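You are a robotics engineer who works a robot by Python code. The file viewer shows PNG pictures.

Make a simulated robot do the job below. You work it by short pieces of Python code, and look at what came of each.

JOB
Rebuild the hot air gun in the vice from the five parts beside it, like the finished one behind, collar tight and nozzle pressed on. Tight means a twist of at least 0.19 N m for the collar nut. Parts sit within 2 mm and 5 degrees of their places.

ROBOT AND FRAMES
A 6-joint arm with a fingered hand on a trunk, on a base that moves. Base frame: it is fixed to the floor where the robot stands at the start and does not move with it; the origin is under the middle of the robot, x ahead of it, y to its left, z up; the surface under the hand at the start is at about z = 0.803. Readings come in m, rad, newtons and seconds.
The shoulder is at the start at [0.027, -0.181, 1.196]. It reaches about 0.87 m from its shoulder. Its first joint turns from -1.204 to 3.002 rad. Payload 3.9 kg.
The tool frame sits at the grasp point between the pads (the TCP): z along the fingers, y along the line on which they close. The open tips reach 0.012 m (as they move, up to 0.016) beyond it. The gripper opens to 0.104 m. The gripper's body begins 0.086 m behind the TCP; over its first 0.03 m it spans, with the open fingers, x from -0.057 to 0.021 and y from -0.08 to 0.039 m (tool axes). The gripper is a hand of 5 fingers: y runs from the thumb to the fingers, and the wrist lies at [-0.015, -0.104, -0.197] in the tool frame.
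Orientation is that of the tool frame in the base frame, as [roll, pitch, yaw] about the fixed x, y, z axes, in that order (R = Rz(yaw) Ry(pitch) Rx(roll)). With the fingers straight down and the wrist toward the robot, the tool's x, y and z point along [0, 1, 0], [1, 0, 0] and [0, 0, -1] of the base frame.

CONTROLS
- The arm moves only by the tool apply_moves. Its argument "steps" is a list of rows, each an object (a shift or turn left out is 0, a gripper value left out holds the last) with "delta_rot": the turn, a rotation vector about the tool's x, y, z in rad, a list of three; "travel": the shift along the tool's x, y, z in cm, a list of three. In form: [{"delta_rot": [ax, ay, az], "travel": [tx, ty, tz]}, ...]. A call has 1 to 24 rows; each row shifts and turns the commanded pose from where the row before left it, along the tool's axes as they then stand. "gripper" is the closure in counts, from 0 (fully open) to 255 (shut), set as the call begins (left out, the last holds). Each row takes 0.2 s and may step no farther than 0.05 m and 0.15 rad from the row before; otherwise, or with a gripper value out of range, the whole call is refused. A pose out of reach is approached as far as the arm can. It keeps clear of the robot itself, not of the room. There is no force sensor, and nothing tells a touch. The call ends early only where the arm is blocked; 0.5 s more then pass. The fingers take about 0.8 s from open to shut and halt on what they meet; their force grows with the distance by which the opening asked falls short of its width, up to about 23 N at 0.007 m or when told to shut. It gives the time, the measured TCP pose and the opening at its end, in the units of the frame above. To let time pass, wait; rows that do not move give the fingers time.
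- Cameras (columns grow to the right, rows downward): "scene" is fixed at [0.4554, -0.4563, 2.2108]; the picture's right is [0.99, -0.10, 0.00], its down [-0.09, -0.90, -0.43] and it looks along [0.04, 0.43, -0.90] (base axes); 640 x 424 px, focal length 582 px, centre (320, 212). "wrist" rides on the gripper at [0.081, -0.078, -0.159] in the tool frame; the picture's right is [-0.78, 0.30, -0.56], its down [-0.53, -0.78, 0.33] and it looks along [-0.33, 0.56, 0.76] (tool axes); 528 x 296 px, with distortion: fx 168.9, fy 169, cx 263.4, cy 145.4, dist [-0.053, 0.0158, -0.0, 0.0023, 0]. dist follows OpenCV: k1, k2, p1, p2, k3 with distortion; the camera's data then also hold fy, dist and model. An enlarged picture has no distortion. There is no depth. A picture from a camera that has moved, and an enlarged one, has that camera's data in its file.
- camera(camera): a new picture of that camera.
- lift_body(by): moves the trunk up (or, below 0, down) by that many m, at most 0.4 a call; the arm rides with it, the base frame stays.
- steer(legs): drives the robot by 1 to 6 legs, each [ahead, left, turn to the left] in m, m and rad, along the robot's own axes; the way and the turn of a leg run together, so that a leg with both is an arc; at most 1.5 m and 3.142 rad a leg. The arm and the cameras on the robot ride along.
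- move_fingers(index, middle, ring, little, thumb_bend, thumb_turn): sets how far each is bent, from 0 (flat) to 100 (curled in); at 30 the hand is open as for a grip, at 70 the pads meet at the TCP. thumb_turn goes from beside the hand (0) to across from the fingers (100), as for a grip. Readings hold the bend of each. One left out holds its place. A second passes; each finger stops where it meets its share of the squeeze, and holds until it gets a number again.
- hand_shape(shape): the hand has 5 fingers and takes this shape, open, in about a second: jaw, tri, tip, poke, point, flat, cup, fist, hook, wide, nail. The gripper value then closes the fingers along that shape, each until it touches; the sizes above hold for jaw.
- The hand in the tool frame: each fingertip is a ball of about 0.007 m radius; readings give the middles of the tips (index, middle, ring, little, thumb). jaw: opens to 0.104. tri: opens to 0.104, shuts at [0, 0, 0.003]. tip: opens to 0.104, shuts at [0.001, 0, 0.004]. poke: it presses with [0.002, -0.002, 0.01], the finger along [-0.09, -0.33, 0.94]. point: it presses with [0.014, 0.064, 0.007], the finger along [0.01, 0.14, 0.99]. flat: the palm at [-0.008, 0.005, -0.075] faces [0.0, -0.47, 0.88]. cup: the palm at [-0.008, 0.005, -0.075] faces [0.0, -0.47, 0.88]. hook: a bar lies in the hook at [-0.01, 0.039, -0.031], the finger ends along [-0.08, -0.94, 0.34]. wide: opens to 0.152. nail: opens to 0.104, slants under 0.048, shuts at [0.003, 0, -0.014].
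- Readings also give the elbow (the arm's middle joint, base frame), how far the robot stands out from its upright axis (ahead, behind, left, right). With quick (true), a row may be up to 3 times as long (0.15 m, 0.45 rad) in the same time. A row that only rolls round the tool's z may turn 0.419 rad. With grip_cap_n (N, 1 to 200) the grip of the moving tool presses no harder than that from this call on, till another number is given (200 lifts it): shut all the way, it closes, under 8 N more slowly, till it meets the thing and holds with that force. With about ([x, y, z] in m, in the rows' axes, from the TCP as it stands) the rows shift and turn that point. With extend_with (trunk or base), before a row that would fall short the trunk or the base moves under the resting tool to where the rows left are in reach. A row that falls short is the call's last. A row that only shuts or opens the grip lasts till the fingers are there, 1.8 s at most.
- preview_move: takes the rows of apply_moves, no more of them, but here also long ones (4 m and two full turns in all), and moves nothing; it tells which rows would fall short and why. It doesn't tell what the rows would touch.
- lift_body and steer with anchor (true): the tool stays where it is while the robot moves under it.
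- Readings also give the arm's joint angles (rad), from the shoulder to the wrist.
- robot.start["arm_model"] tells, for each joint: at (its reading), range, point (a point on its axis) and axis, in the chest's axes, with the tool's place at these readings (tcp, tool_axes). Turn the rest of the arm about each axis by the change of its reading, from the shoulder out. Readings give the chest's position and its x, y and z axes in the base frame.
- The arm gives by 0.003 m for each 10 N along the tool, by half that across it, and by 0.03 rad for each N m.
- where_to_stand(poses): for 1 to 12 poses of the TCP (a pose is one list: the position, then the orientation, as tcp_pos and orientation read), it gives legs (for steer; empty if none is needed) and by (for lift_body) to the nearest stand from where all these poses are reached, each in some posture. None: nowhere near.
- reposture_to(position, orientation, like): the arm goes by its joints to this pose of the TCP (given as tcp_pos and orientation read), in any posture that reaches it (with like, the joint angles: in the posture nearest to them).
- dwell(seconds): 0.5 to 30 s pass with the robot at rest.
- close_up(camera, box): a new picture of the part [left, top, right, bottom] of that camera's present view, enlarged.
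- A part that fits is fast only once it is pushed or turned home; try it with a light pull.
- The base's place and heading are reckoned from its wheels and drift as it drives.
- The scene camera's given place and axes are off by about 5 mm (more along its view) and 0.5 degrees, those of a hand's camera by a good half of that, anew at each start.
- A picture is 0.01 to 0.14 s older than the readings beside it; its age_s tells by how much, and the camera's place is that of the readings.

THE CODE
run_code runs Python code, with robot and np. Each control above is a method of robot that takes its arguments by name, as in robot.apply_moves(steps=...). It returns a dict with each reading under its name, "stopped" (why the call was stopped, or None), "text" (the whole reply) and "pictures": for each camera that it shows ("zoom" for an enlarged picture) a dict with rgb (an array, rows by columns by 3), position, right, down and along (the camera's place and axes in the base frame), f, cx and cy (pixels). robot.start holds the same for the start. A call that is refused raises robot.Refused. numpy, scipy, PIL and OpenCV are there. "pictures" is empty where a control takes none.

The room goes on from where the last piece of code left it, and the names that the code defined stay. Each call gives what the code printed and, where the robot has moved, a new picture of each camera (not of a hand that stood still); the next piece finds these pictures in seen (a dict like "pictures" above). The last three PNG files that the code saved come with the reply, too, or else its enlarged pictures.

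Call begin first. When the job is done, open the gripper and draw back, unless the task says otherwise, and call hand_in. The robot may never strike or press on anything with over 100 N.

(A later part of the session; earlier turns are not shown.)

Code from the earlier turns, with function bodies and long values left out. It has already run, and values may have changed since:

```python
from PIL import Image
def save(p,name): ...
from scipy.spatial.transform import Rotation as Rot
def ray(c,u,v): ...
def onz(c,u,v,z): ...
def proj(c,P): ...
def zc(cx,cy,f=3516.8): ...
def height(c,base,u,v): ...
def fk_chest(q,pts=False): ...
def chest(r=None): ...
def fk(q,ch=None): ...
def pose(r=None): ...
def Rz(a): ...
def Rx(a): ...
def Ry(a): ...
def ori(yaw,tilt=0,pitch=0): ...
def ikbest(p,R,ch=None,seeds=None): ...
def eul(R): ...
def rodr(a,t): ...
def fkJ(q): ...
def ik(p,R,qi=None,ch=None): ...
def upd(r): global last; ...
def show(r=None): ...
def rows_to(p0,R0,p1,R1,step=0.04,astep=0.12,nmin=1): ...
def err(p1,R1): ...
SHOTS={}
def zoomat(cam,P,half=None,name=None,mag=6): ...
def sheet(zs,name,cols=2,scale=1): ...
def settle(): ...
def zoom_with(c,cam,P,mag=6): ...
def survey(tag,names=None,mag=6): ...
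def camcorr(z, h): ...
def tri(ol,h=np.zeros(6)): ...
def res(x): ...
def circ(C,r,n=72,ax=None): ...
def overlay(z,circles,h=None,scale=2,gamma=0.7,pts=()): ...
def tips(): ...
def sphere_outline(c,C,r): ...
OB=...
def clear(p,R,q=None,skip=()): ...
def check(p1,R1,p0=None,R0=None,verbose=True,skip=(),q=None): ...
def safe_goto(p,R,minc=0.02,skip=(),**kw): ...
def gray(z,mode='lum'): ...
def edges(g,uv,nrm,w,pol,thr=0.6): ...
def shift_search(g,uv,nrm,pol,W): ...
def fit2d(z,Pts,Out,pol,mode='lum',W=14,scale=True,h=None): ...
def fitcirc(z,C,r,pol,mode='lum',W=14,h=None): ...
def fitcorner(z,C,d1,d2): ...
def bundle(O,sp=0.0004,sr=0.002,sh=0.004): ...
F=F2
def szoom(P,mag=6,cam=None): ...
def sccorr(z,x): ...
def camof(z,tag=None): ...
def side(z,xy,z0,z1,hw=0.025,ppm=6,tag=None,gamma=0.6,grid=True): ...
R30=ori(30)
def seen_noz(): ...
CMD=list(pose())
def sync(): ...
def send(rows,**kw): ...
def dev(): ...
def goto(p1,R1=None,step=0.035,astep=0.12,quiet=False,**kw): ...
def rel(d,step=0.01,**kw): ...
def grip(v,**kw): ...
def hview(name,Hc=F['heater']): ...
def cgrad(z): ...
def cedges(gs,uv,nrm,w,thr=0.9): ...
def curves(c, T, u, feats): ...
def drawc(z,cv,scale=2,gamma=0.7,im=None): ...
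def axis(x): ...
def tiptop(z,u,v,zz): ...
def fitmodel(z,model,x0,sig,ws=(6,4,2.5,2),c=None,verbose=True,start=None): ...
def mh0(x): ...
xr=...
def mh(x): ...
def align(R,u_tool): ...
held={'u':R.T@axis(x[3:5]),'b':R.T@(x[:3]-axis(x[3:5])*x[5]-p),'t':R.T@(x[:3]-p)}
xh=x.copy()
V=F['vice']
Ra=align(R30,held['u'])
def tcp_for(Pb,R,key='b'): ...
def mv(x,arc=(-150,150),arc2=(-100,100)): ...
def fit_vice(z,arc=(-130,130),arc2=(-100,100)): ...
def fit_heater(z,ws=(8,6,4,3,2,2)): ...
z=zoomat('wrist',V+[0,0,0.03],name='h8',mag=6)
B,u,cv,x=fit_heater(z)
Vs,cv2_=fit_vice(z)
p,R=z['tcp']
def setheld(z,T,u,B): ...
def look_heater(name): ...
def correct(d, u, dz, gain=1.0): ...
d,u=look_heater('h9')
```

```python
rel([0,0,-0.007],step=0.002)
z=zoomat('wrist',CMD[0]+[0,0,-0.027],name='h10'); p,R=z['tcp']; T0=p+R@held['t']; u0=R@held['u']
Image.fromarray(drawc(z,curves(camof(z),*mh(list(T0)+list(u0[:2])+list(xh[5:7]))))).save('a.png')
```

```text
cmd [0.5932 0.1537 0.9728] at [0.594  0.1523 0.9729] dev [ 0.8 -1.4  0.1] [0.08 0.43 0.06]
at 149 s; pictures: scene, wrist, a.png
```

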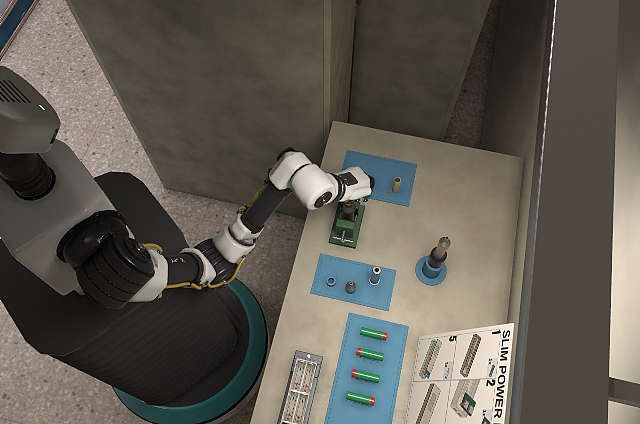

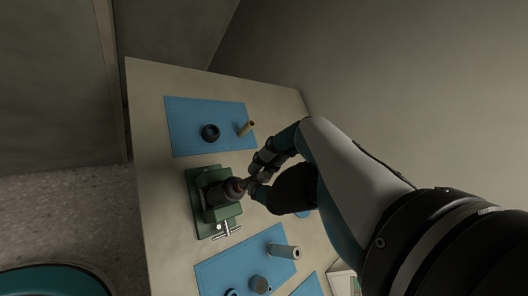

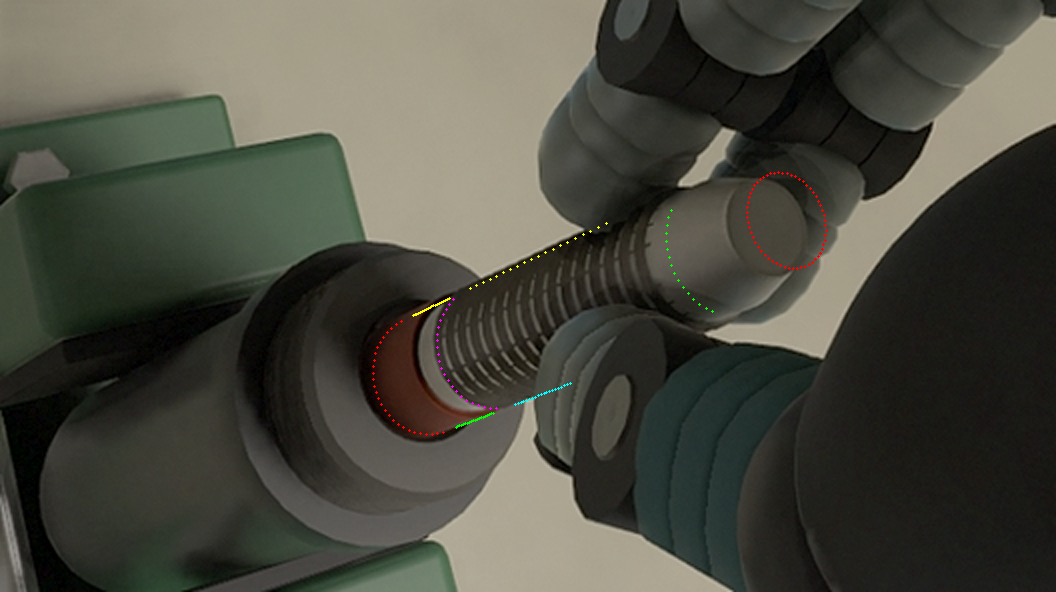

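```python
offs=[];rots=[]
for k,z in SHOTS.items():
    if k.endswith('_full'):
        p,R=z['tcp']; offs.append(R.T@(z['position']-p)); rots.append(R.T@np.c_[z['right'],z['down'],z['along']])
print((np.array(offs)*1000).round(1))
COFF=np.median(offs,0); u_,s_,v_=np.linalg.svd(np.mean(rots,0)); CROT=u_@v_
def tcp_of(z):
    R=np.c_[z['right'],z['down'],z['along']]@CROT.T; u_,s_,v_=np.linalg.svd(R); R=u_@v_
    return z['position']-R@COFF,R
_zoomat=zoomat
def zoomat(cam,P,name=None,mag=6):
    z=_zoomat(cam,P,None,name,mag)
    if cam=='wrist': z['tcp']=tcp_of(z)
    return z
for k in ['h0','h6','h7','h8','h9','h10']:
    z=SHOTS[k]; print(k,(tcp_of(z)[0]-z['tcp'][0])*1000); z['tcp']=tcp_of(z)
def mh2(x): return x[:3],axis(x[3:5]),[('c',0,xr[6],-180,180),('c',xr[3],0.0066,-50,50),('l',0.026,0.055,xr[4],-1),('l',0.043,0.055,xr[4],1),('c',xr[5],xr[4],-70,70)]
z=SHOTS['h9']; B,u,cv,x=fit_heater(z); setheld(z,x[:3],u,B); print(held)
ims=[]
for i in range(3):
    rel([0,0,-0.003],step=0.002)
    z=zoomat('wrist',CMD[0]+[0,0,-0.027]); p,R=z['tcp']; T0=p+R@held['t']; u0=R@held['u']
    ims.append(drawc(z,curves(camof(z),*mh(list(T0)+list(u0[:2])+list(xh[5:7]))))); print(p-CMD[0],'bottom z',(p+R@held['b'])[2]-V[2])
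for i,im in enumerate(ims): Image.fromarray(im).save(f'i{i}.png')
```

```text
[[  80.   -77.7 -159.9]
 [  80.1  -77.  -160.5]
 [  80.9  -78.2 -159. ]
 [  81.2  -78.4 -158.8]
 [  79.5  -78.4 -159.1]
 [  81.1  -79.4 -157.7]
 [  80.   -79.7 -158.5]
 [  80.   -79.4 -162. ]
 [  81.6  -76.6 -159.4]
 [  80.   -78.5 -160. ]
 [  79.8  -78.8 -159.3]
 [  80.4  -77.6 -159.9]]
h0 [ 0.1844  0.2122 -0.4262]
h6 [ 0.1186  0.0004 -0.0209]
h7 [ 0.0188 -0.4385  0.8166]
h8 [ 0.0188 -0.4385  0.8166]
h9 [ 0.7575 -0.4192  2.2008]
h10 [-0.7573  0.133   1.1197]
inliers 175 / 207 x mm [596.  153.6 997.8  -3.9   3.2  71.7   6.9]
{'u': array([ 0.0032,  0.0484, -0.9988]), 'b': array([-0.001 , -0.002 ,  0.0561]), 't': array([-0.0008,  0.0015, -0.0156])}
cmd [0.5932 0.1537 0.9698] at [0.5944 0.1526 0.9698] dev [ 1.2 -1.1 -0. ] [0.08 0.43 0.06]
[0.0014 0.0004 0.0001] bottom z -0.006789224612019029
cmd [0.5932 0.1537 0.9668] at [0.5935 0.1526 0.9679] dev [ 0.3 -1.1  1.1] [0.14 0.33 0.06]
[0.0009 0.0005 0.0006] bottom z -0.009325210096295278
cmd [0.5932 0.1537 0.9638] at [0.5935 0.153  0.9649] dev [ 0.3 -0.7  1.1] [0.14 0.33 0.06]
[ 0.002  -0.0012  0.0012] bottom z -0.01173882042126928
at 151 s; pictures: scene, wrist, i0.png, i1.png, i2.png
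```

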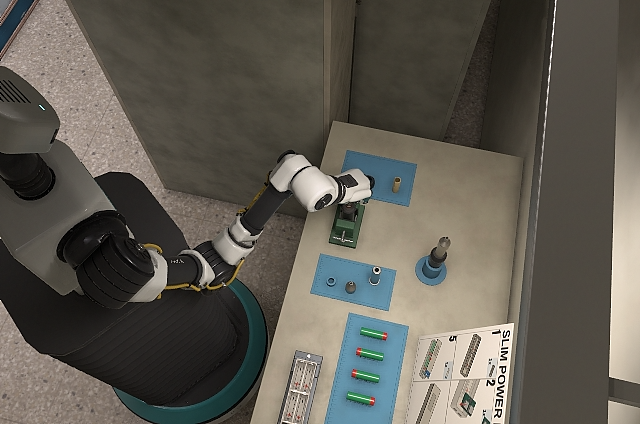

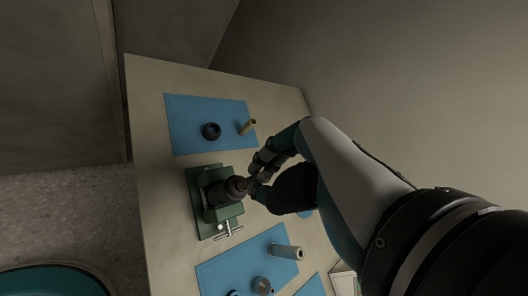

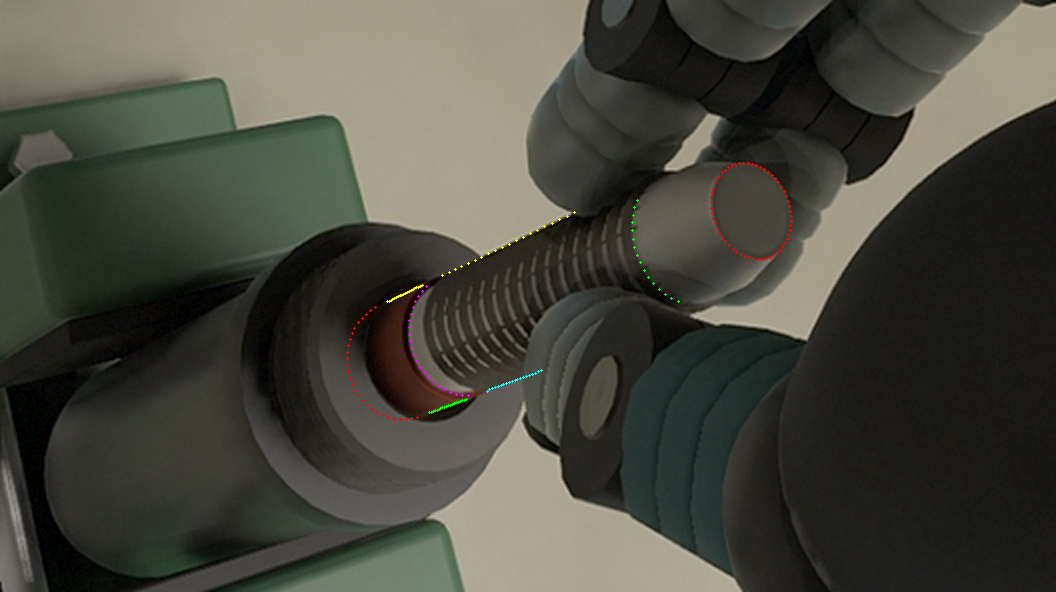

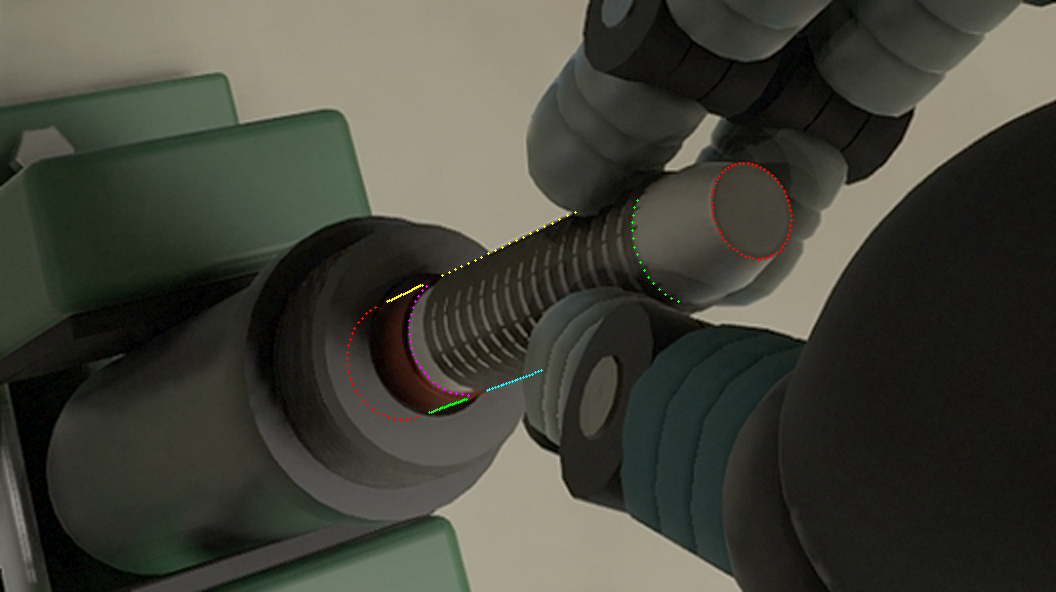

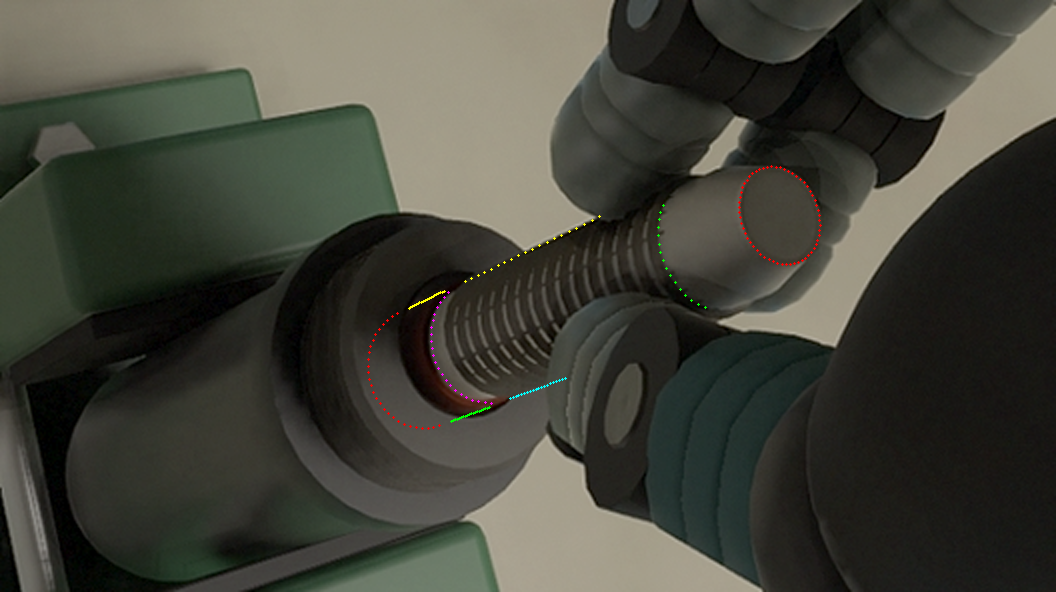

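```python
def rel_heater(z):
    # heater relative to vice, assuming both share the same vertical line of sight geometry
    p,R=z['tcp']; T0=p+R@held['t']; u0=R@held['u']
    Vs,cvv=fit_vice(z,arc=(-90,90))
    x,cv=fitmodel(z,lambda x:(np.r_[Vs[:2]+x[:2],x[2]],axis(x[3:5]),mh2(np.zeros(5))[2]),[0,0,T0[2],0,0],[.0004,.0004,.004,.004,.004],ws=(8,5,3,2))
    return x,cv+cvv
for i in range(3):
    rel([0,0,-0.002],step=0.002)
    z=zoomat('wrist',CMD[0]+[0,0,-0.027]); p,R=z['tcp']; T0=p+R@held['t']; u0=R@held['u']
    Image.fromarray(drawc(z,curves(camof(z),*mh(list(T0)+list(u0[:2])+list(xh[5:7]))))).save(f'i{i}.png'); print(p-CMD[0],'bottom z',(p+R@held['b'])[2]-V[2], tips()[[0,1,4],2])
    x,cv=rel_heater(z); print('top above handle',x[2]-V[2])
```

```text
cmd [0.5932 0.1537 0.9618] at [0.5932 0.1534 0.9648] dev [-0.  -0.3  3. ] [0.38 0.14 0.12]
[ 0.0015 -0.0008  0.0027] bottom z -0.01218740028326637 [0.0039 0.0042 0.0032]
inliers 74 / 88 x mm [595.8 152.7 920.6]
inliers 117 / 139 x mm [ -0.   -0.1 980.7  -0.   -0.5]
top above handle 0.06007602869017703
cmd [0.5932 0.1537 0.9598] at [0.5931 0.1534 0.9646] dev [-0.1 -0.3  4.8] [ 0.32 -0.09  0.06]
[0.0017 0.0003 0.0053] bottom z -0.011631170841216232 [0.0039 0.0029 0.0032]
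inliers 75 / 88 x mm [596.5 153.7 920.6]
inliers 115 / 139 x mm [ -0.1  -0.1 980.9   0.3  -0.2]
top above handle 0.060305344773690206
cmd [0.5932 0.1537 0.9578] at [0.5951 0.1533 0.9653] dev [ 1.9 -0.4  7.5] [ 0.42 -0.16  0.01]
[0.0014 0.001  0.0071] bottom z -0.011764581356780712 [0.0039 0.0029 0.0032]
inliers 74 / 88 x mm [596.3 154.3 920.6]
inliers 118 / 139 x mm [ -0.1   0.  981.    0.9   0.3]
top above handle 0.0604056157232965
at 153 s; pictures: scene, wrist, i0.png, i1.png, i2.png
```

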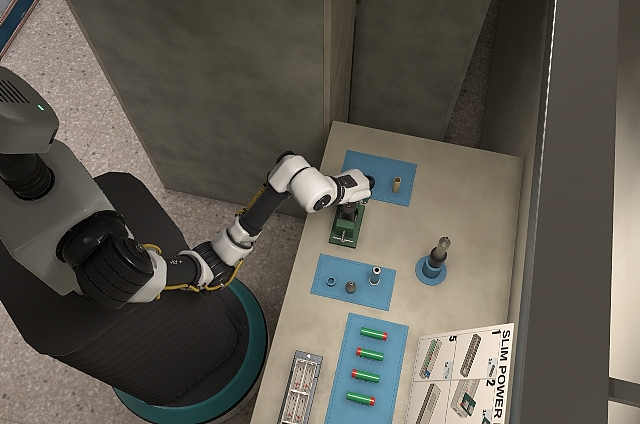

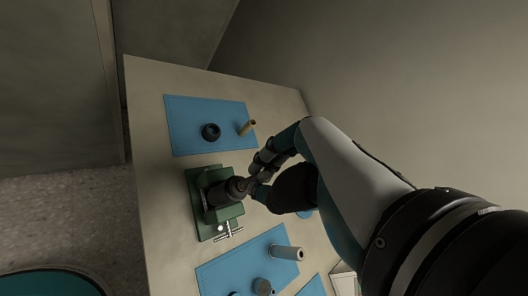

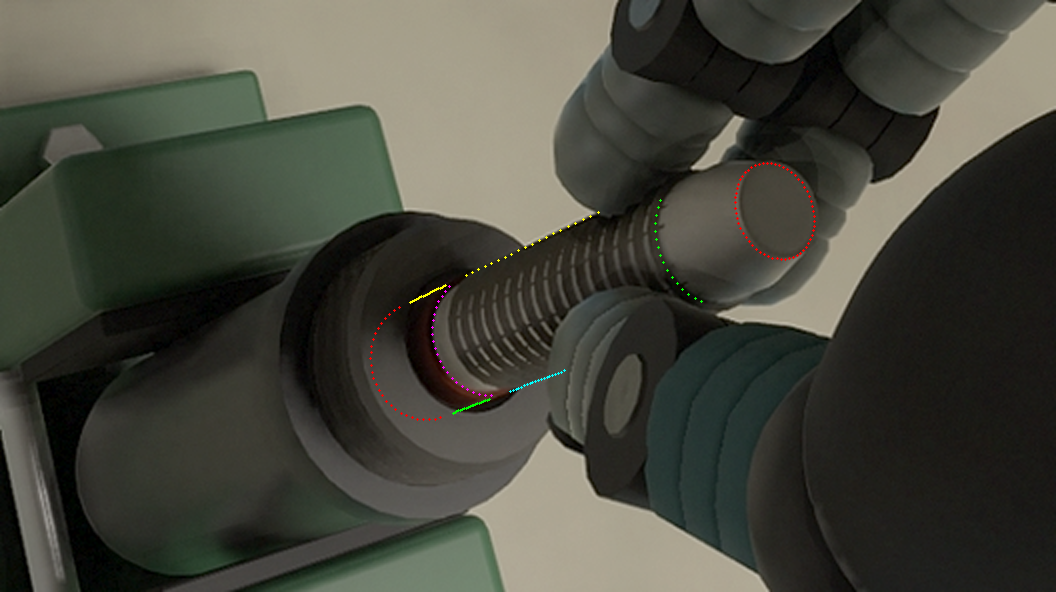

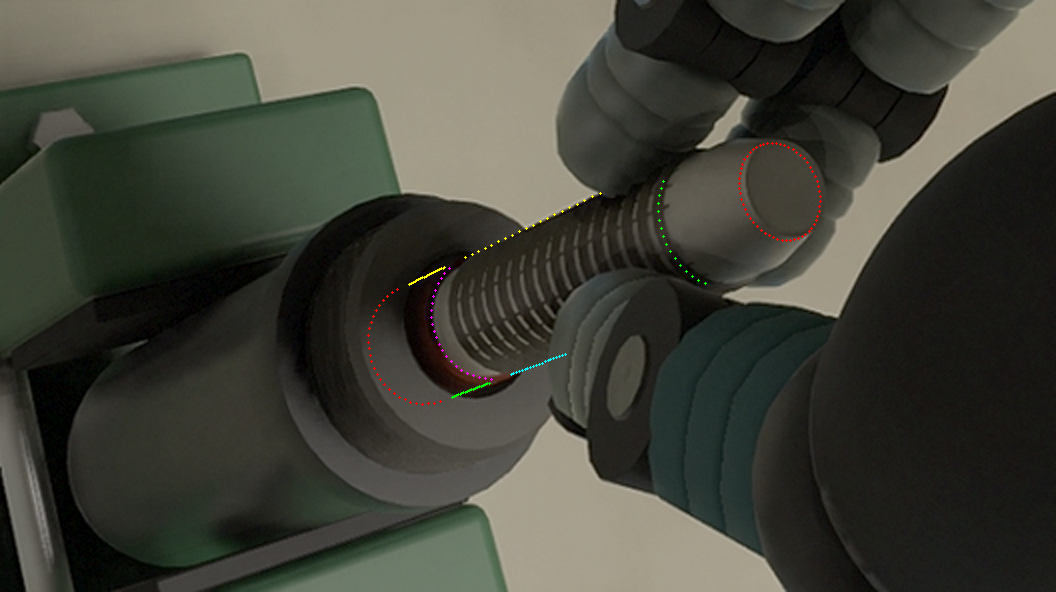

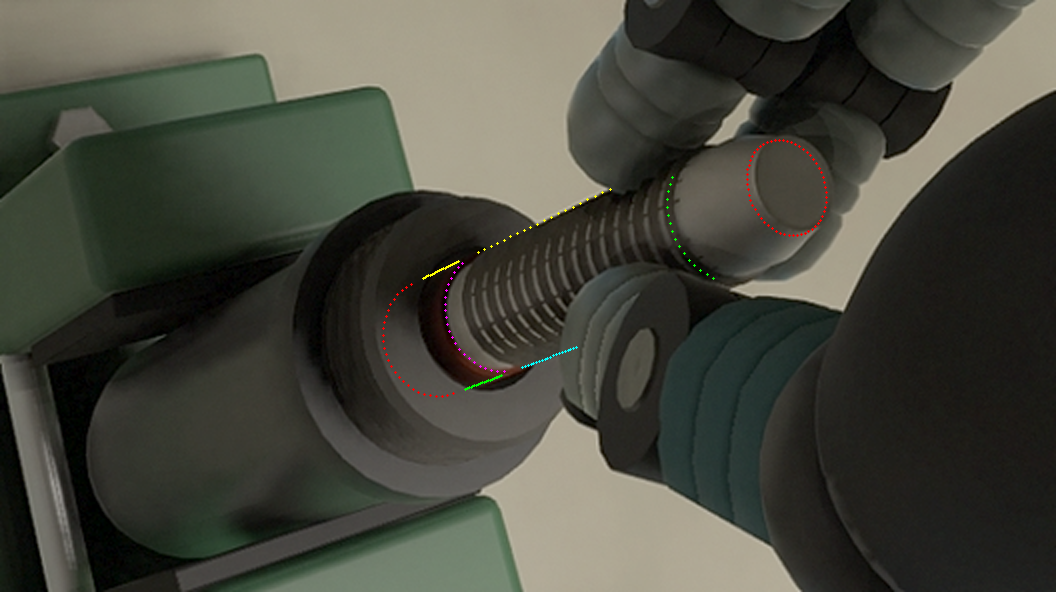

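```python
rel([0,0,0.0062],step=0.003)
grip(170)
rel([0,0,0.04],step=0.01)
z=zoomat('wrist',V+[0,0,0.028],name='h11',mag=5.5)
def mh3(x): return x[:3],axis(x[3:5]),[('c',0,xr[6],-180,180),('c',xr[3],0.0066,-50,50),('l',0.015,0.05,xr[4],-1),('l',0.015,0.05,xr[4],1),('c',xr[5],xr[4],-70,70)]
Vs,cvv=fit_vice(z,arc=(-90,90))
x,cv=fitmodel(z,mh3,list(Vs+[0,0,0.06])+[0,0],[.003,.003,.0002,.05,.05],ws=(8,5,3,2)); print((x[:3]-Vs)*1000,np.degrees(x[3:]))
Image.fromarray(drawc(z,cv+cvv)).save('a.png')
```

```text
cmd [0.5932 0.1537 0.964 ] at [0.5949 0.1531 0.9658] dev [ 1.7 -0.6  1.8] [0.34 0.32 0.23]
opening 0.0346 [[9.0, 24.8, 4.7], [-9.2, 24.8, 3.9], [-0.1, -24.6, 2.9]]
cmd [0.5932 0.1537 1.004 ] at [0.5933 0.1521 1.0043] dev [ 0.1 -1.6  0.3] [0.14 0.33 0.18]
inliers 77 / 88 x mm [595.5 153.2 920.6]
inliers 119 / 139 x mm [595.5 153.2 980.6  -3.2   1.7]
[-0.0778 -0.0108 59.9905] [-0.184   0.0983]
at 157 s; pictures: scene, wrist, a.png
```

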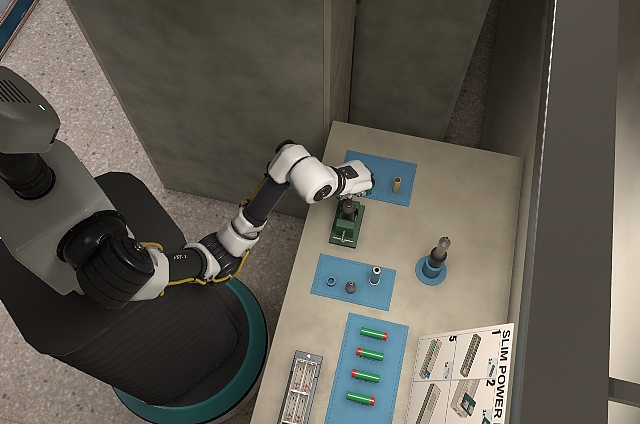

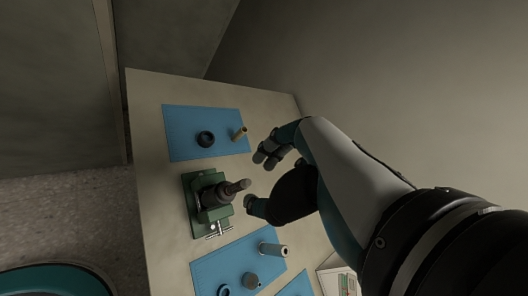

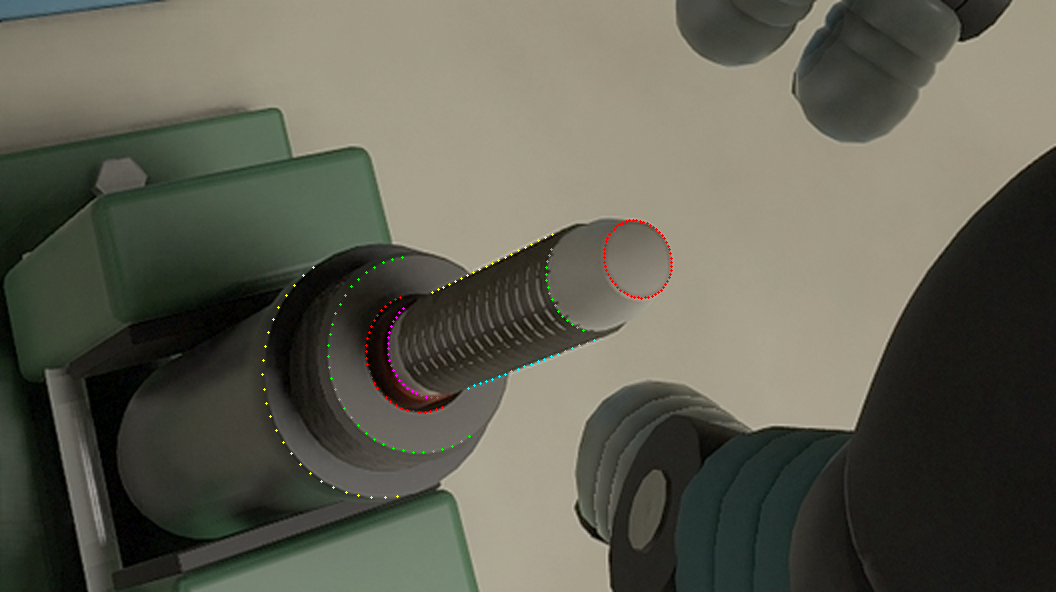

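```python
for t in 'abfo':
    z=SHOTS[t+'_vice']
    x,cv=fitmodel(z,lambda x:(x[:3],axis([0,0]),[('c',0,0.0081,-180,180),('c',x[3],x[4],130,230)]),list(V)+[0.012,0.0077],[.002,.002,.0001,.004,.0002],ws=(6,4,2),c=camof(z,t))
OB['vice']=([V[0],V[1]],0.02,0.92); OB['gun']=([V[0],V[1]],0.008,0.981); OB.pop('heater')
M=F['mica']; G=np.array([-0.0008,0.0003,0]); pm=np.r_[M[:2],0.8515]-R30@G
rel([0,0,0.015])
safe_goto([0.70,0.22,1.02],R30,minc=0.01)
check(pm,R30,skip=('mica',))
safe_goto(pm+[0,0,0.04],R30,skip=('mica',))
```

```text
inliers 73 / 76 x mm [595.8 153.  920.6  12.4   7.7]
inliers 73 / 76 x mm [595.8 152.9 920.6  13.    7.7]
inliers 73 / 76 x mm [595.8 153.  920.6  12.8   7.7]
inliers 71 / 76 x mm [595.8 153.  920.6  12.3   7.7]
cmd [0.5932 0.1537 1.019 ] at [0.5953 0.1532 1.0198] dev [ 2.1 -0.5  0.8] [0.27 0.34 0.12]
ik [ 0.82 -0.04  0.    1.35 -0.06 -1.51  0.05] err 0.0002 clear 0.025 gun dq 0.06
cmd [0.7  0.22 1.02] at [0.7008 0.218  1.0207] dev [ 0.8 -2.   0.7] [0.12 0.03 0.09]
ik [ 0.86 -0.02  0.    0.71 -0.06 -0.91  0.08] err 0.0 clear 0.026 gun dq 0.1
ik [ 0.85 -0.02  0.    0.85 -0.06 -1.05  0.07] err 0.0 clear 0.04 viceb dq 0.06
cmd [0.7386 0.2394 0.8915] at [0.7386 0.2374 0.8901] dev [ 0.  -2.  -1.4] [0.15 0.19 0.09]
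at 161 s; pictures: scene, wrist
```

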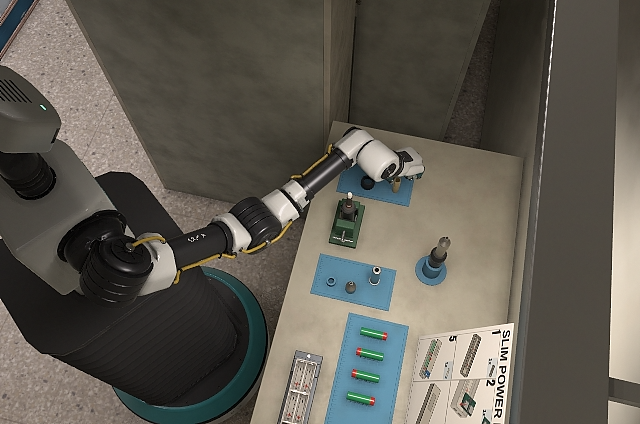

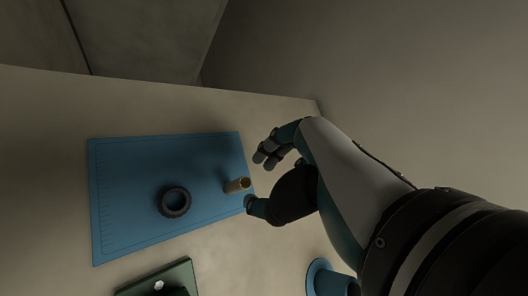

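```python
CMD[0]=CMD[0]+np.array([0.7,-1.2,0])/1000; CMD[1]=Rot.from_rotvec(np.radians([0.17,0.2,0.1])).as_matrix()@CMD[1]
goto(pm+[0,0,0.02],R30,step=0.01); goto(pm,R30,step=0.007)
LM=0.059
def mm(x,lo=0.005): return x[:3],axis(x[3:5]),[('c',0,0.0073,-180,180),('l',lo,0.056,0.0089,1),('l',lo,0.056,0.0089,-1),('c',LM-0.0005,0.0088,-80,80)]
def look_mica_free(name):
    z=zoomat('wrist',M-[0,0,0.025],name=name); p,R=z['tcp']
    x,cv=fitmodel(z,mm,list(M)+[0,0],[.003,.003,.0002,.002,.002],ws=(10,6,3,2))
    Image.fromarray(drawc(z,cv)).save(name+'.png'); t=R.T@(x[:3]-p); print('top in tool',t*1000); return x,t
x,t=look_mica_free('m0')
```

```text
cmd [0.7386 0.2394 0.8715] at [0.738  0.2398 0.8719] dev [-0.6  0.4  0.4] [0.05 0.14 0.09]
cmd [0.7386 0.2394 0.8515] at [0.7379 0.2403 0.8513] dev [-0.7  0.9 -0.2] [0.15 0.19 0.09]
inliers 118 / 126 x mm [739.7 237.6 861.6   0.2  -0.1]
top in tool [-2.3497 -0.2034 -9.664 ]
at 163 s; pictures: scene, wrist, m0.png
```

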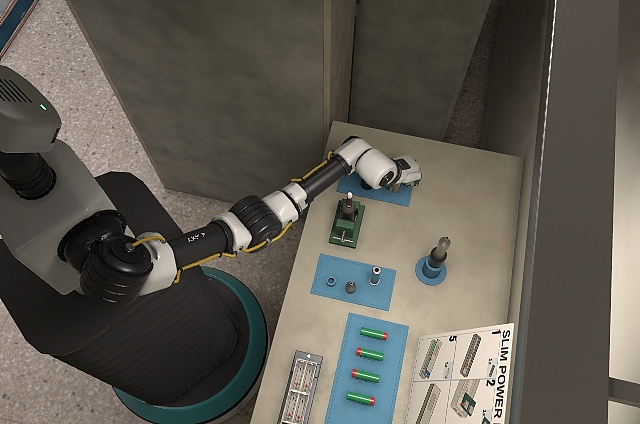

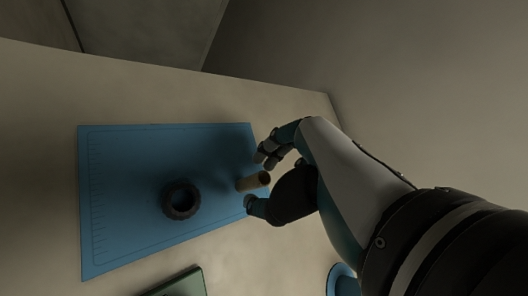

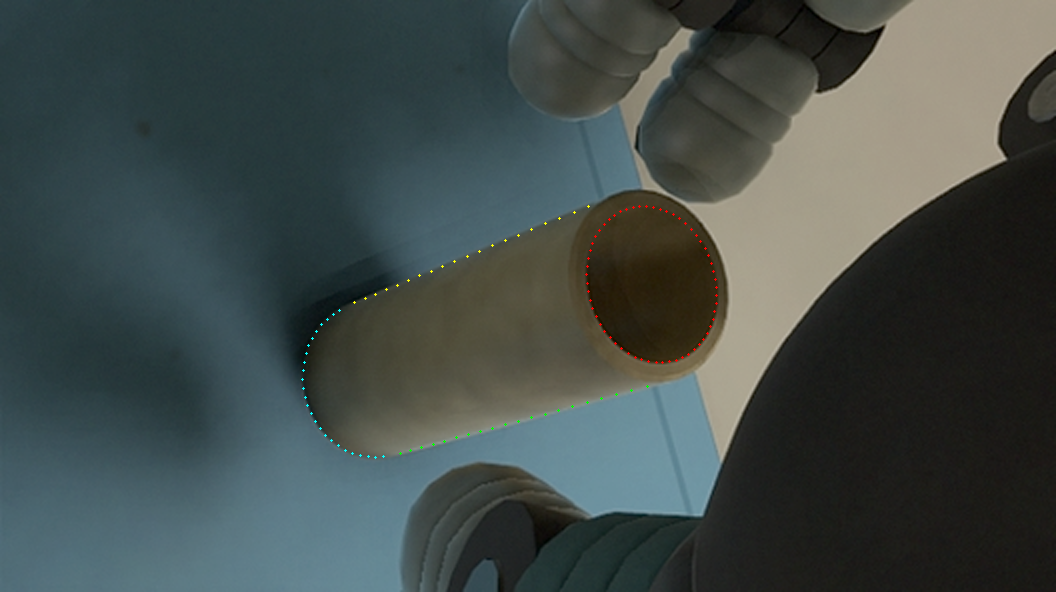

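```python
rel(CMD[1]@np.array([t[0]-G[0],t[1]-G[1],0]))
x,t=look_mica_free('m1'); xm0=x.copy(); tm0=t.copy()
grip(255,grip_cap_n=4); upd(robot.dwell(seconds=0.7)); grip(255,grip_cap_n=9); upd(robot.dwell(seconds=0.5))
def mm2(x): return x[:3],axis(x[3:5]),[('c',0,0.0073,-180,180),('l',0.04,0.056,0.0089,1),('l',0.027,0.056,0.0089,-1),('c',LM-0.0005,0.0088,-80,80)]
held={'t':t.copy(),'u':np.array([0,0,-1.]),'b':t+[0,0,LM]}
def fit_mica(z,ws=(12,8,5,3,2,2)):
    p,R=z['tcp']; T0=p+R@held['t']; u0=R@held['u']; u0=u0/u0[2]
    x,cv=fitmodel(z,mm2,list(T0)+list(u0[:2]),[.003,.003,.0002,.06,.06],ws=ws)
    u=axis(x[3:5]); B=x[:3]-u*LM; setheld(z,x[:3],u,B); print({k:(v*1000).round(1) for k,v in held.items()}); return B,u,cv
z=zoomat('wrist',M-[0,0,0.025],name='m2'); B,u,cv=fit_mica(z); Image.fromarray(drawc(z,cv)).save('m2.png')
```

```text
cmd [0.7389 0.2378 0.8515] at [0.7401 0.2395 0.8512] dev [ 1.2  1.7 -0.3] [0.15 0.19 0.09]
inliers 120 / 126 x mm [739.2 238.1 861.5  -0.6   0.1]
top in tool [  0.1601   0.0498 -10.8416]
opening 0.0102 [[8.8, 11.9, 3.9], [-9.1, 12.6, 3.7], [-0.8, -14.1, 3.0]]
opening 0.0089 [[10.2, 10.8, 4.1], [-9.0, 10.8, 4.3], [0.2, -12.8, 3.5]]
inliers 117 / 126 x mm [740.  238.  861.6  11.3   8.1]
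{'t': array([ -0.3,   0.7, -10.9]), 'u': array([   5.4,   12.5, -999.9]), 'b': array([-0.6, -0. , 48.1])}
at 167 s; pictures: scene, wrist, m1.png, m2.png
```

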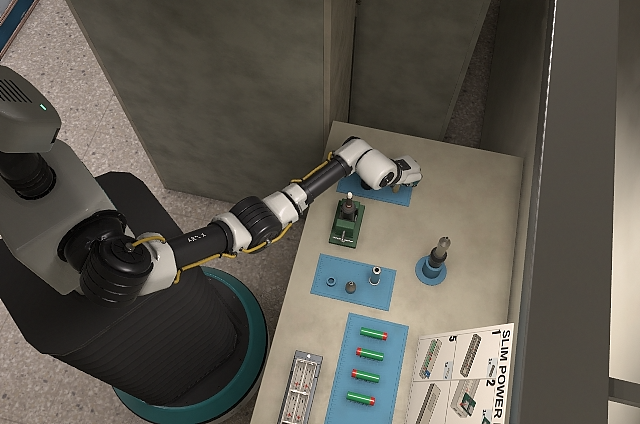

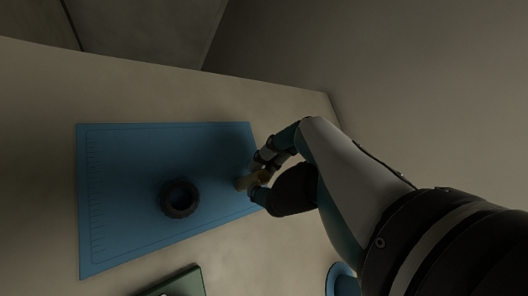

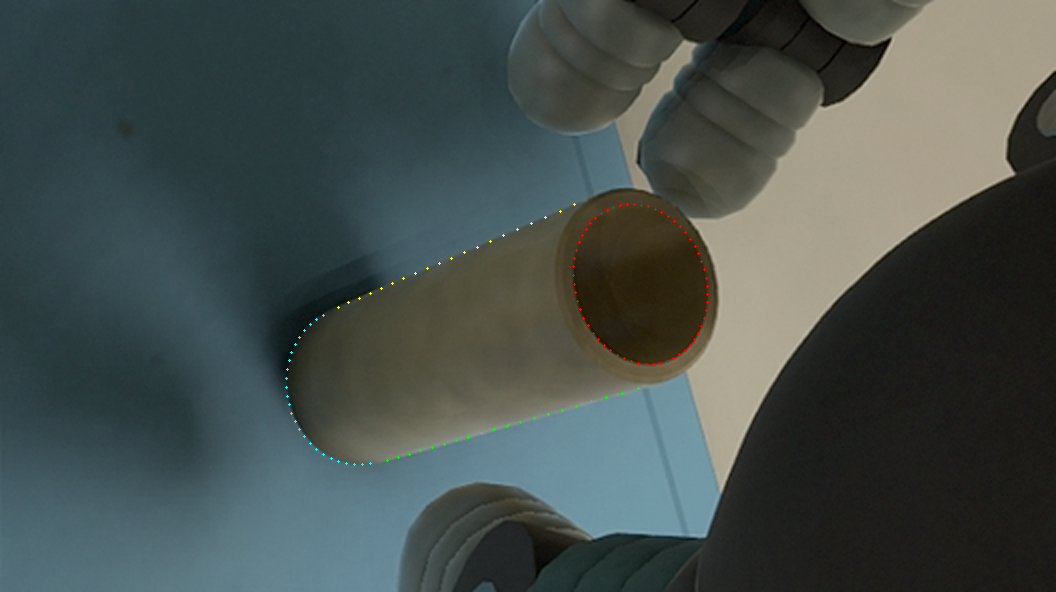

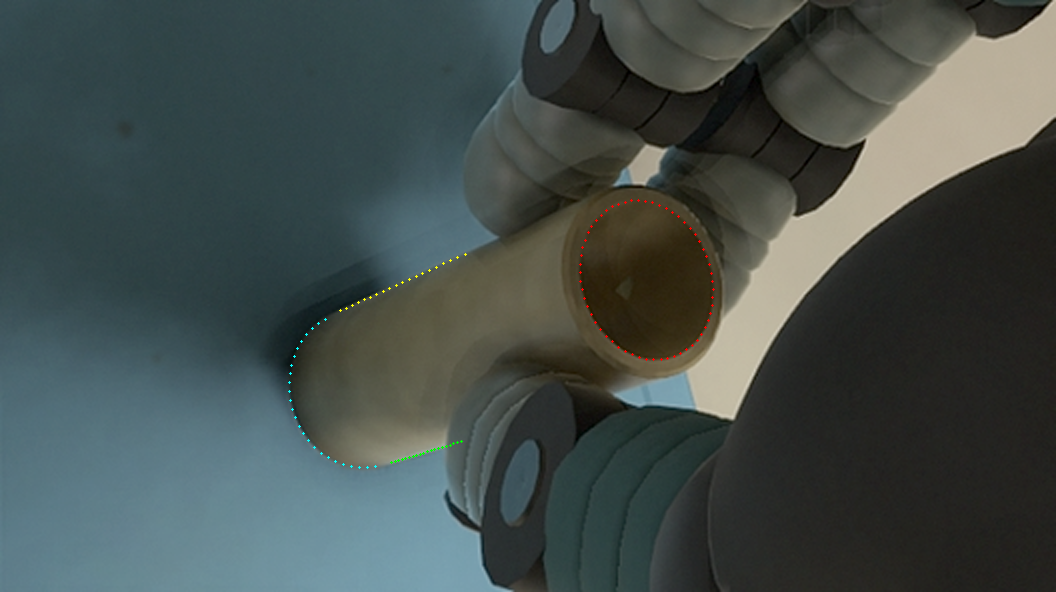

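```python
held['t'][2]=-0.0102
rel([0,0,0.02],step=0.005)
safe_goto(CMD[0]+[0,0,0.18],R30,skip=('mica',),step=0.03); OB.pop('mica')
z=zoomat('wrist',CMD[0]-[0,0,0.018],name='m3'); B,u,cv=fit_mica(z)
Ra=align(R30,held['u']); HT=V+[0,0,0.06]
safe_goto(tcp_for(HT+[0,0,0.02],Ra),Ra,step=0.025)
goto(tcp_for(HT+[0,0,0.006],Ra),Ra,step=0.007)
def mgun(x): return x[:3],axis([0,0]),[('c',0,0.0081,-80,80),('c',0,0.01345,-110,110),('c',0.0131,0.0178,-75,75),('l',-0.04,-0.008,0.0068,1),('l',-0.04,-0.008,0.0068,-1)]
def look_mica(name,mgun=mgun):
    z=zoomat('wrist',CMD[0]-[0,0,0.018],name=name); B,u,cv=fit_mica(z,ws=(6,4,3,2))
    z2=zoomat('wrist',V+[0,0,0.035],name=name+'v'); Vs,cv2_=fitmodel(z2,mgun,V,[.003,.003,.0002],ws=(8,5,3,2))
    p,R=z2['tcp']; B=p+R@held['b']; u=R@held['u']; T=p+R@held['t']
    print('bottom-vice mm',((B-Vs)*1000).round(2),'top-vice',((T-Vs)*1000).round(2),'tilt deg',np.degrees(u[:2]).round(2),'vice seen',((Vs-V)*1000).round(2))
    Image.fromarray(drawc(z,cv)).save(name+'.png'); Image.fromarray(drawc(z2,cv2_+curves(camof(z2),T,u,mm2(np.zeros(5))[2]))).save(name+'v.png'); return B-Vs,u
d,u=look_mica('m4')
```

```text
cmd [0.7389 0.2378 0.8715] at [0.7396 0.2394 0.8715] dev [0.7 1.6 0. ] [0.22 0.09 0.09]
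ik [ 1.   -0.02  0.    1.11 -0.05 -1.45  0.05] err 0.0002 clear 0.038 viceb dq 0.05
cmd [0.7389 0.2378 1.0515] at [0.7393 0.2384 1.0517] dev [0.4 0.6 0.2] [0.15 0.19 0.09]
inliers 120 / 126 x mm [ 740.5  239.4 1061.5   15.3   11.7]
{'t': array([ -0.5,   0.7, -10.2]), 'u': array([   6.6,   16.7, -999.8]), 'b': array([-0.9, -0.3, 48.7])}
ik [ 0.58 -0.06  0.    1.96 -0.09 -1.86  0.01] err 0.0002 clear 0.057 gun dq 0.09
cmd [0.5951 0.1532 1.0494] at [0.5937 0.155  1.048 ] dev [-1.4  1.8 -1.4] [-0.15 -0.14 -0.2 ]
cmd [0.5951 0.1532 1.0354] at [0.5944 0.1541 1.0352] dev [-0.7  0.9 -0.2] [-0.15 -0.14 -0.2 ]
inliers 114 / 126 x mm [ 596.7  153.8 1046.7  -23.2   40. ]
{'t': array([  0. ,   1.2, -10.3]), 'u': array([  50.2,   18.3, -998.6]), 'b': array([-2.9,  0.1, 48.7])}
inliers 123 / 127 x mm [596.6 152.5 920.6]
bottom-vice mm [ 1.44 -1.08 67.1 ] top-vice [  0.08   1.28 126.04] tilt deg [-1.33  2.29] vice seen [ 0.82 -0.43  0.01]
at 173 s; pictures: scene, wrist, m4.png, m4v.png
```

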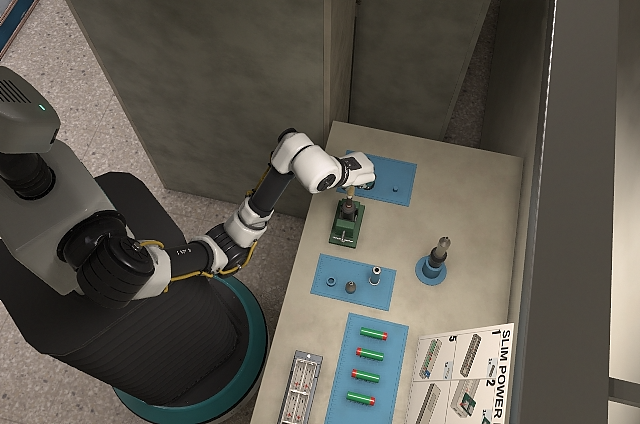

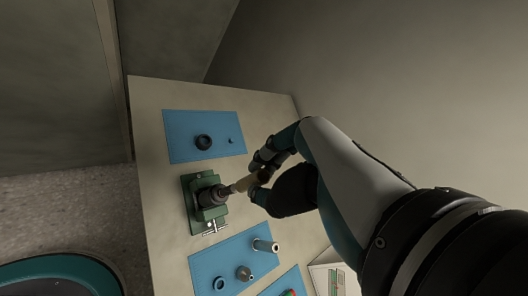

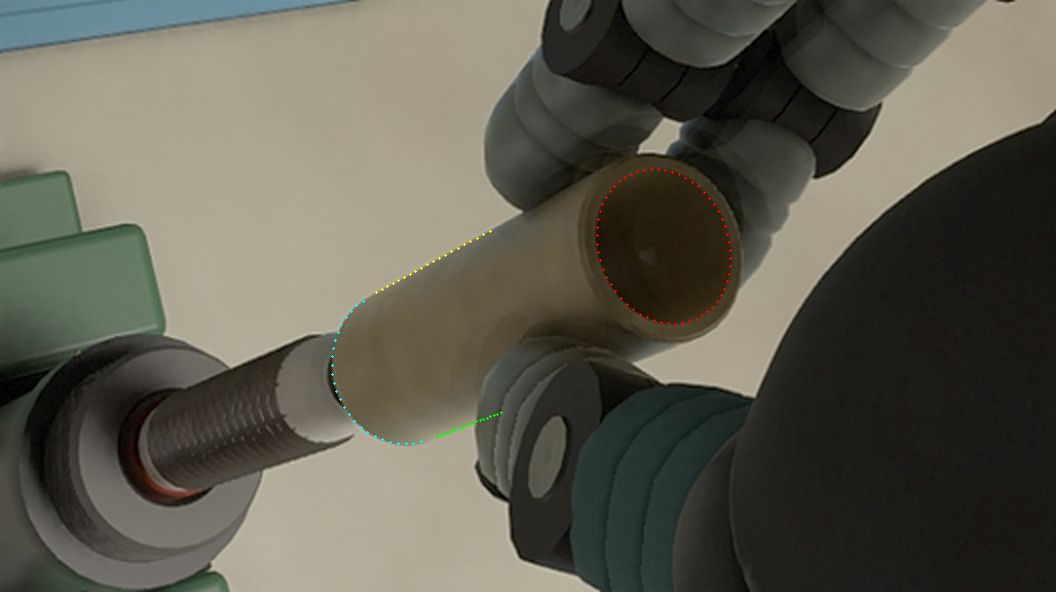

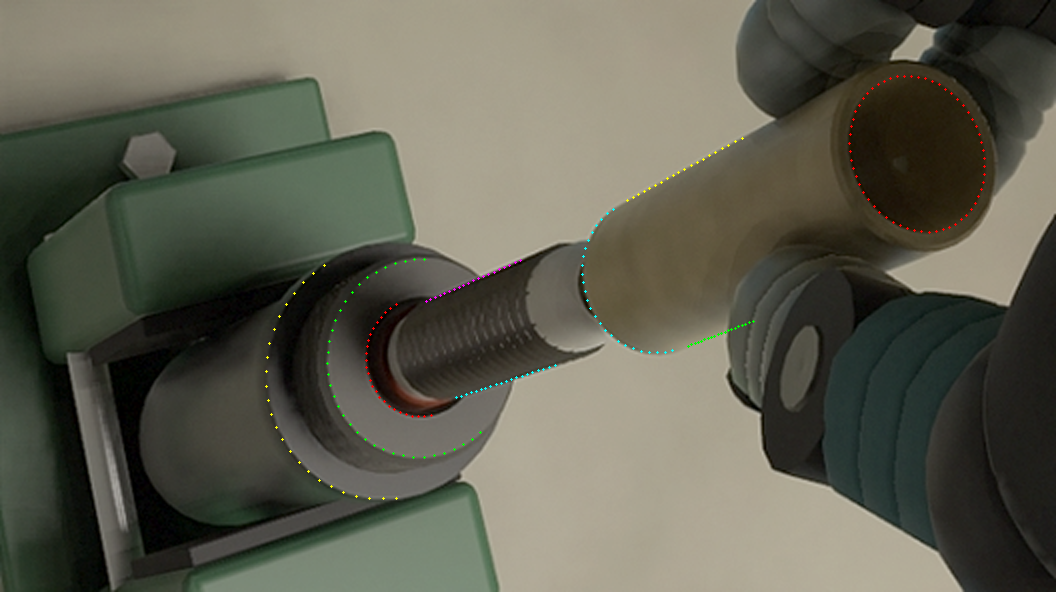

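```python
correct(d,u,-0.003)
d,u=look_mica('m5')
```

```text
cmd [0.5947 0.1523 1.0324] at [0.5949 0.1539 1.0329] dev [0.2 1.6 0.5] [-0.24 -0.   -0.13]
inliers 117 / 126 x mm [ 597.6  154.5 1043.6   28.4  -18.7]
{'t': array([ -0.3,   1.2, -10.3]), 'u': array([  18.1,   33.4, -999.3]), 'b': array([-1.3, -0.8, 48.7])}
inliers 120 / 127 x mm [596.8 154.9 920.6]
bottom-vice mm [-0.86  0.64 63.98] top-vice [  0.82  -0.47 122.95] tilt deg [ 1.63 -1.07] vice seen [0.96 1.97 0.01]
at 174 s; pictures: scene, wrist, m5.png, m5v.png
```

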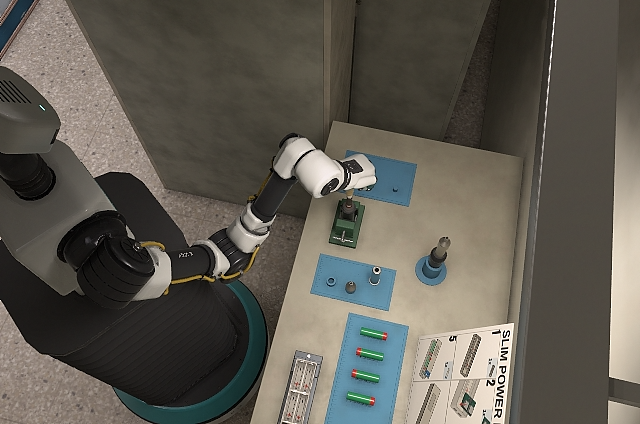

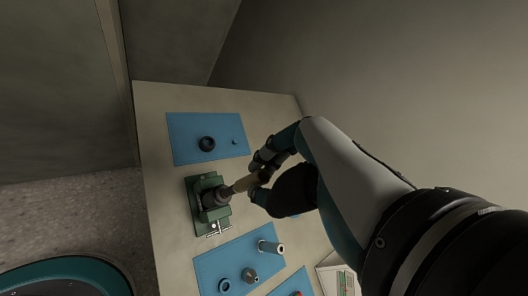

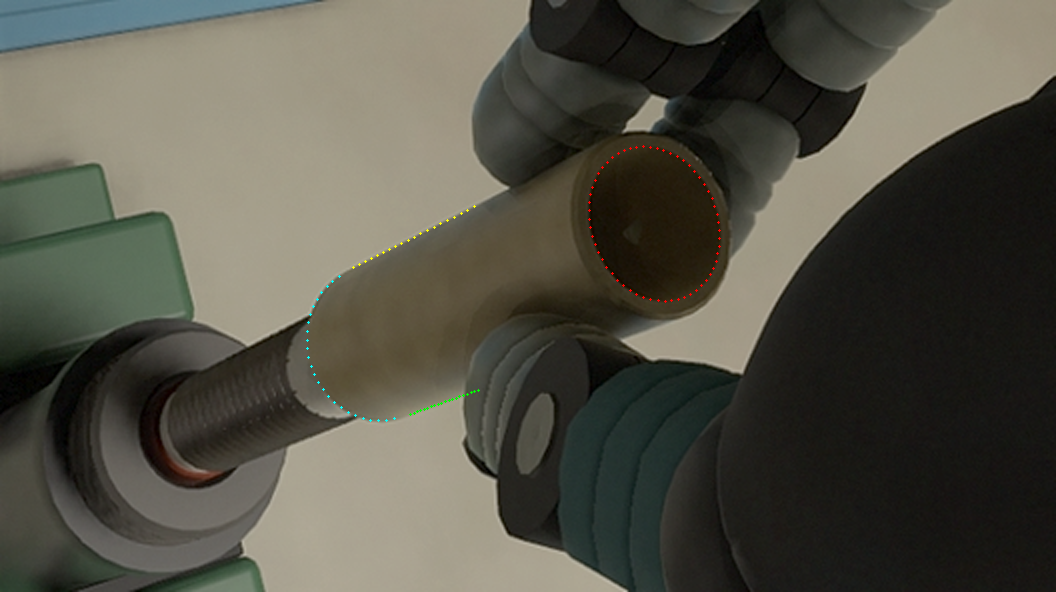

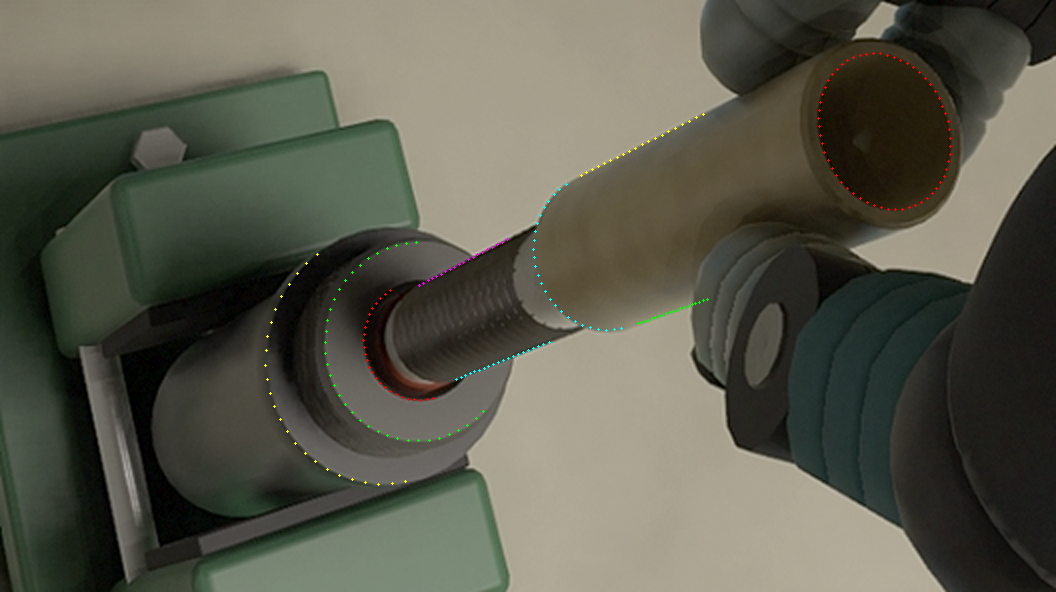

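```python
uh=(u+[0,0,1.]);uh/=np.linalg.norm(uh)
correct(d,uh,-0.002,gain=0.5)
rel([0,0,-0.008],step=0.002)
def mgun2(x): return x[:3],axis([0,0]),[('c',0,0.0081,-80,80),('c',0,0.01345,-110,110),('c',0.0131,0.0178,-75,75)]
d,u=look_mica('m6',mgun2)
rel([0,0,-0.012],step=0.002)
d,u=look_mica('m7',mgun2)
```

```text
cmd [0.5945 0.1525 1.0305] at [0.5955 0.1529 1.0294] dev [ 1.   0.4 -1.1] [ 0.28  0.14 -0.22]
cmd [0.5945 0.1525 1.0225] at [0.5943 0.1534 1.023 ] dev [-0.2  0.9  0.5] [ 0.26  0.06 -0.16]
inliers 117 / 126 x mm [ 595.3  153.8 1033.7   -7.1  -18.8]
{'t': array([  0.3,   0.4, -10.3]), 'u': array([  27.5,    9.5, -999.6]), 'b': array([-1.3, -0.1, 48.7])}
inliers 82 / 87 x mm [596.1 153.3 920.6]
bottom-vice mm [-0.4   1.61 54.07] top-vice [ -0.81   0.5  113.06] tilt deg [-0.41 -1.08] vice seen [0.34 0.29 0.01]
cmd [0.5945 0.1525 1.0105] at [0.5959 0.1531 1.0101] dev [ 1.4  0.6 -0.4] [ 0.28  0.14 -0.22]
inliers 109 / 126 x mm [ 596.   153.  1020.5    5.3    5.2]
{'t': array([  0.4,   0.9, -10.3]), 'u': array([  44.8,   32. , -998.5]), 'b': array([-2.2, -0.9, 48.6])}
inliers 83 / 87 x mm [595.4 152.4 920.6]
bottom-vice mm [ 0.33  0.28 40.87] top-vice [ 0.64  0.58 99.87] tilt deg [0.3 0.3] vice seen [-0.39 -0.58  0.  ]
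at 178 s; pictures: scene, wrist, m6v.png, m7.png, m7v.png
```

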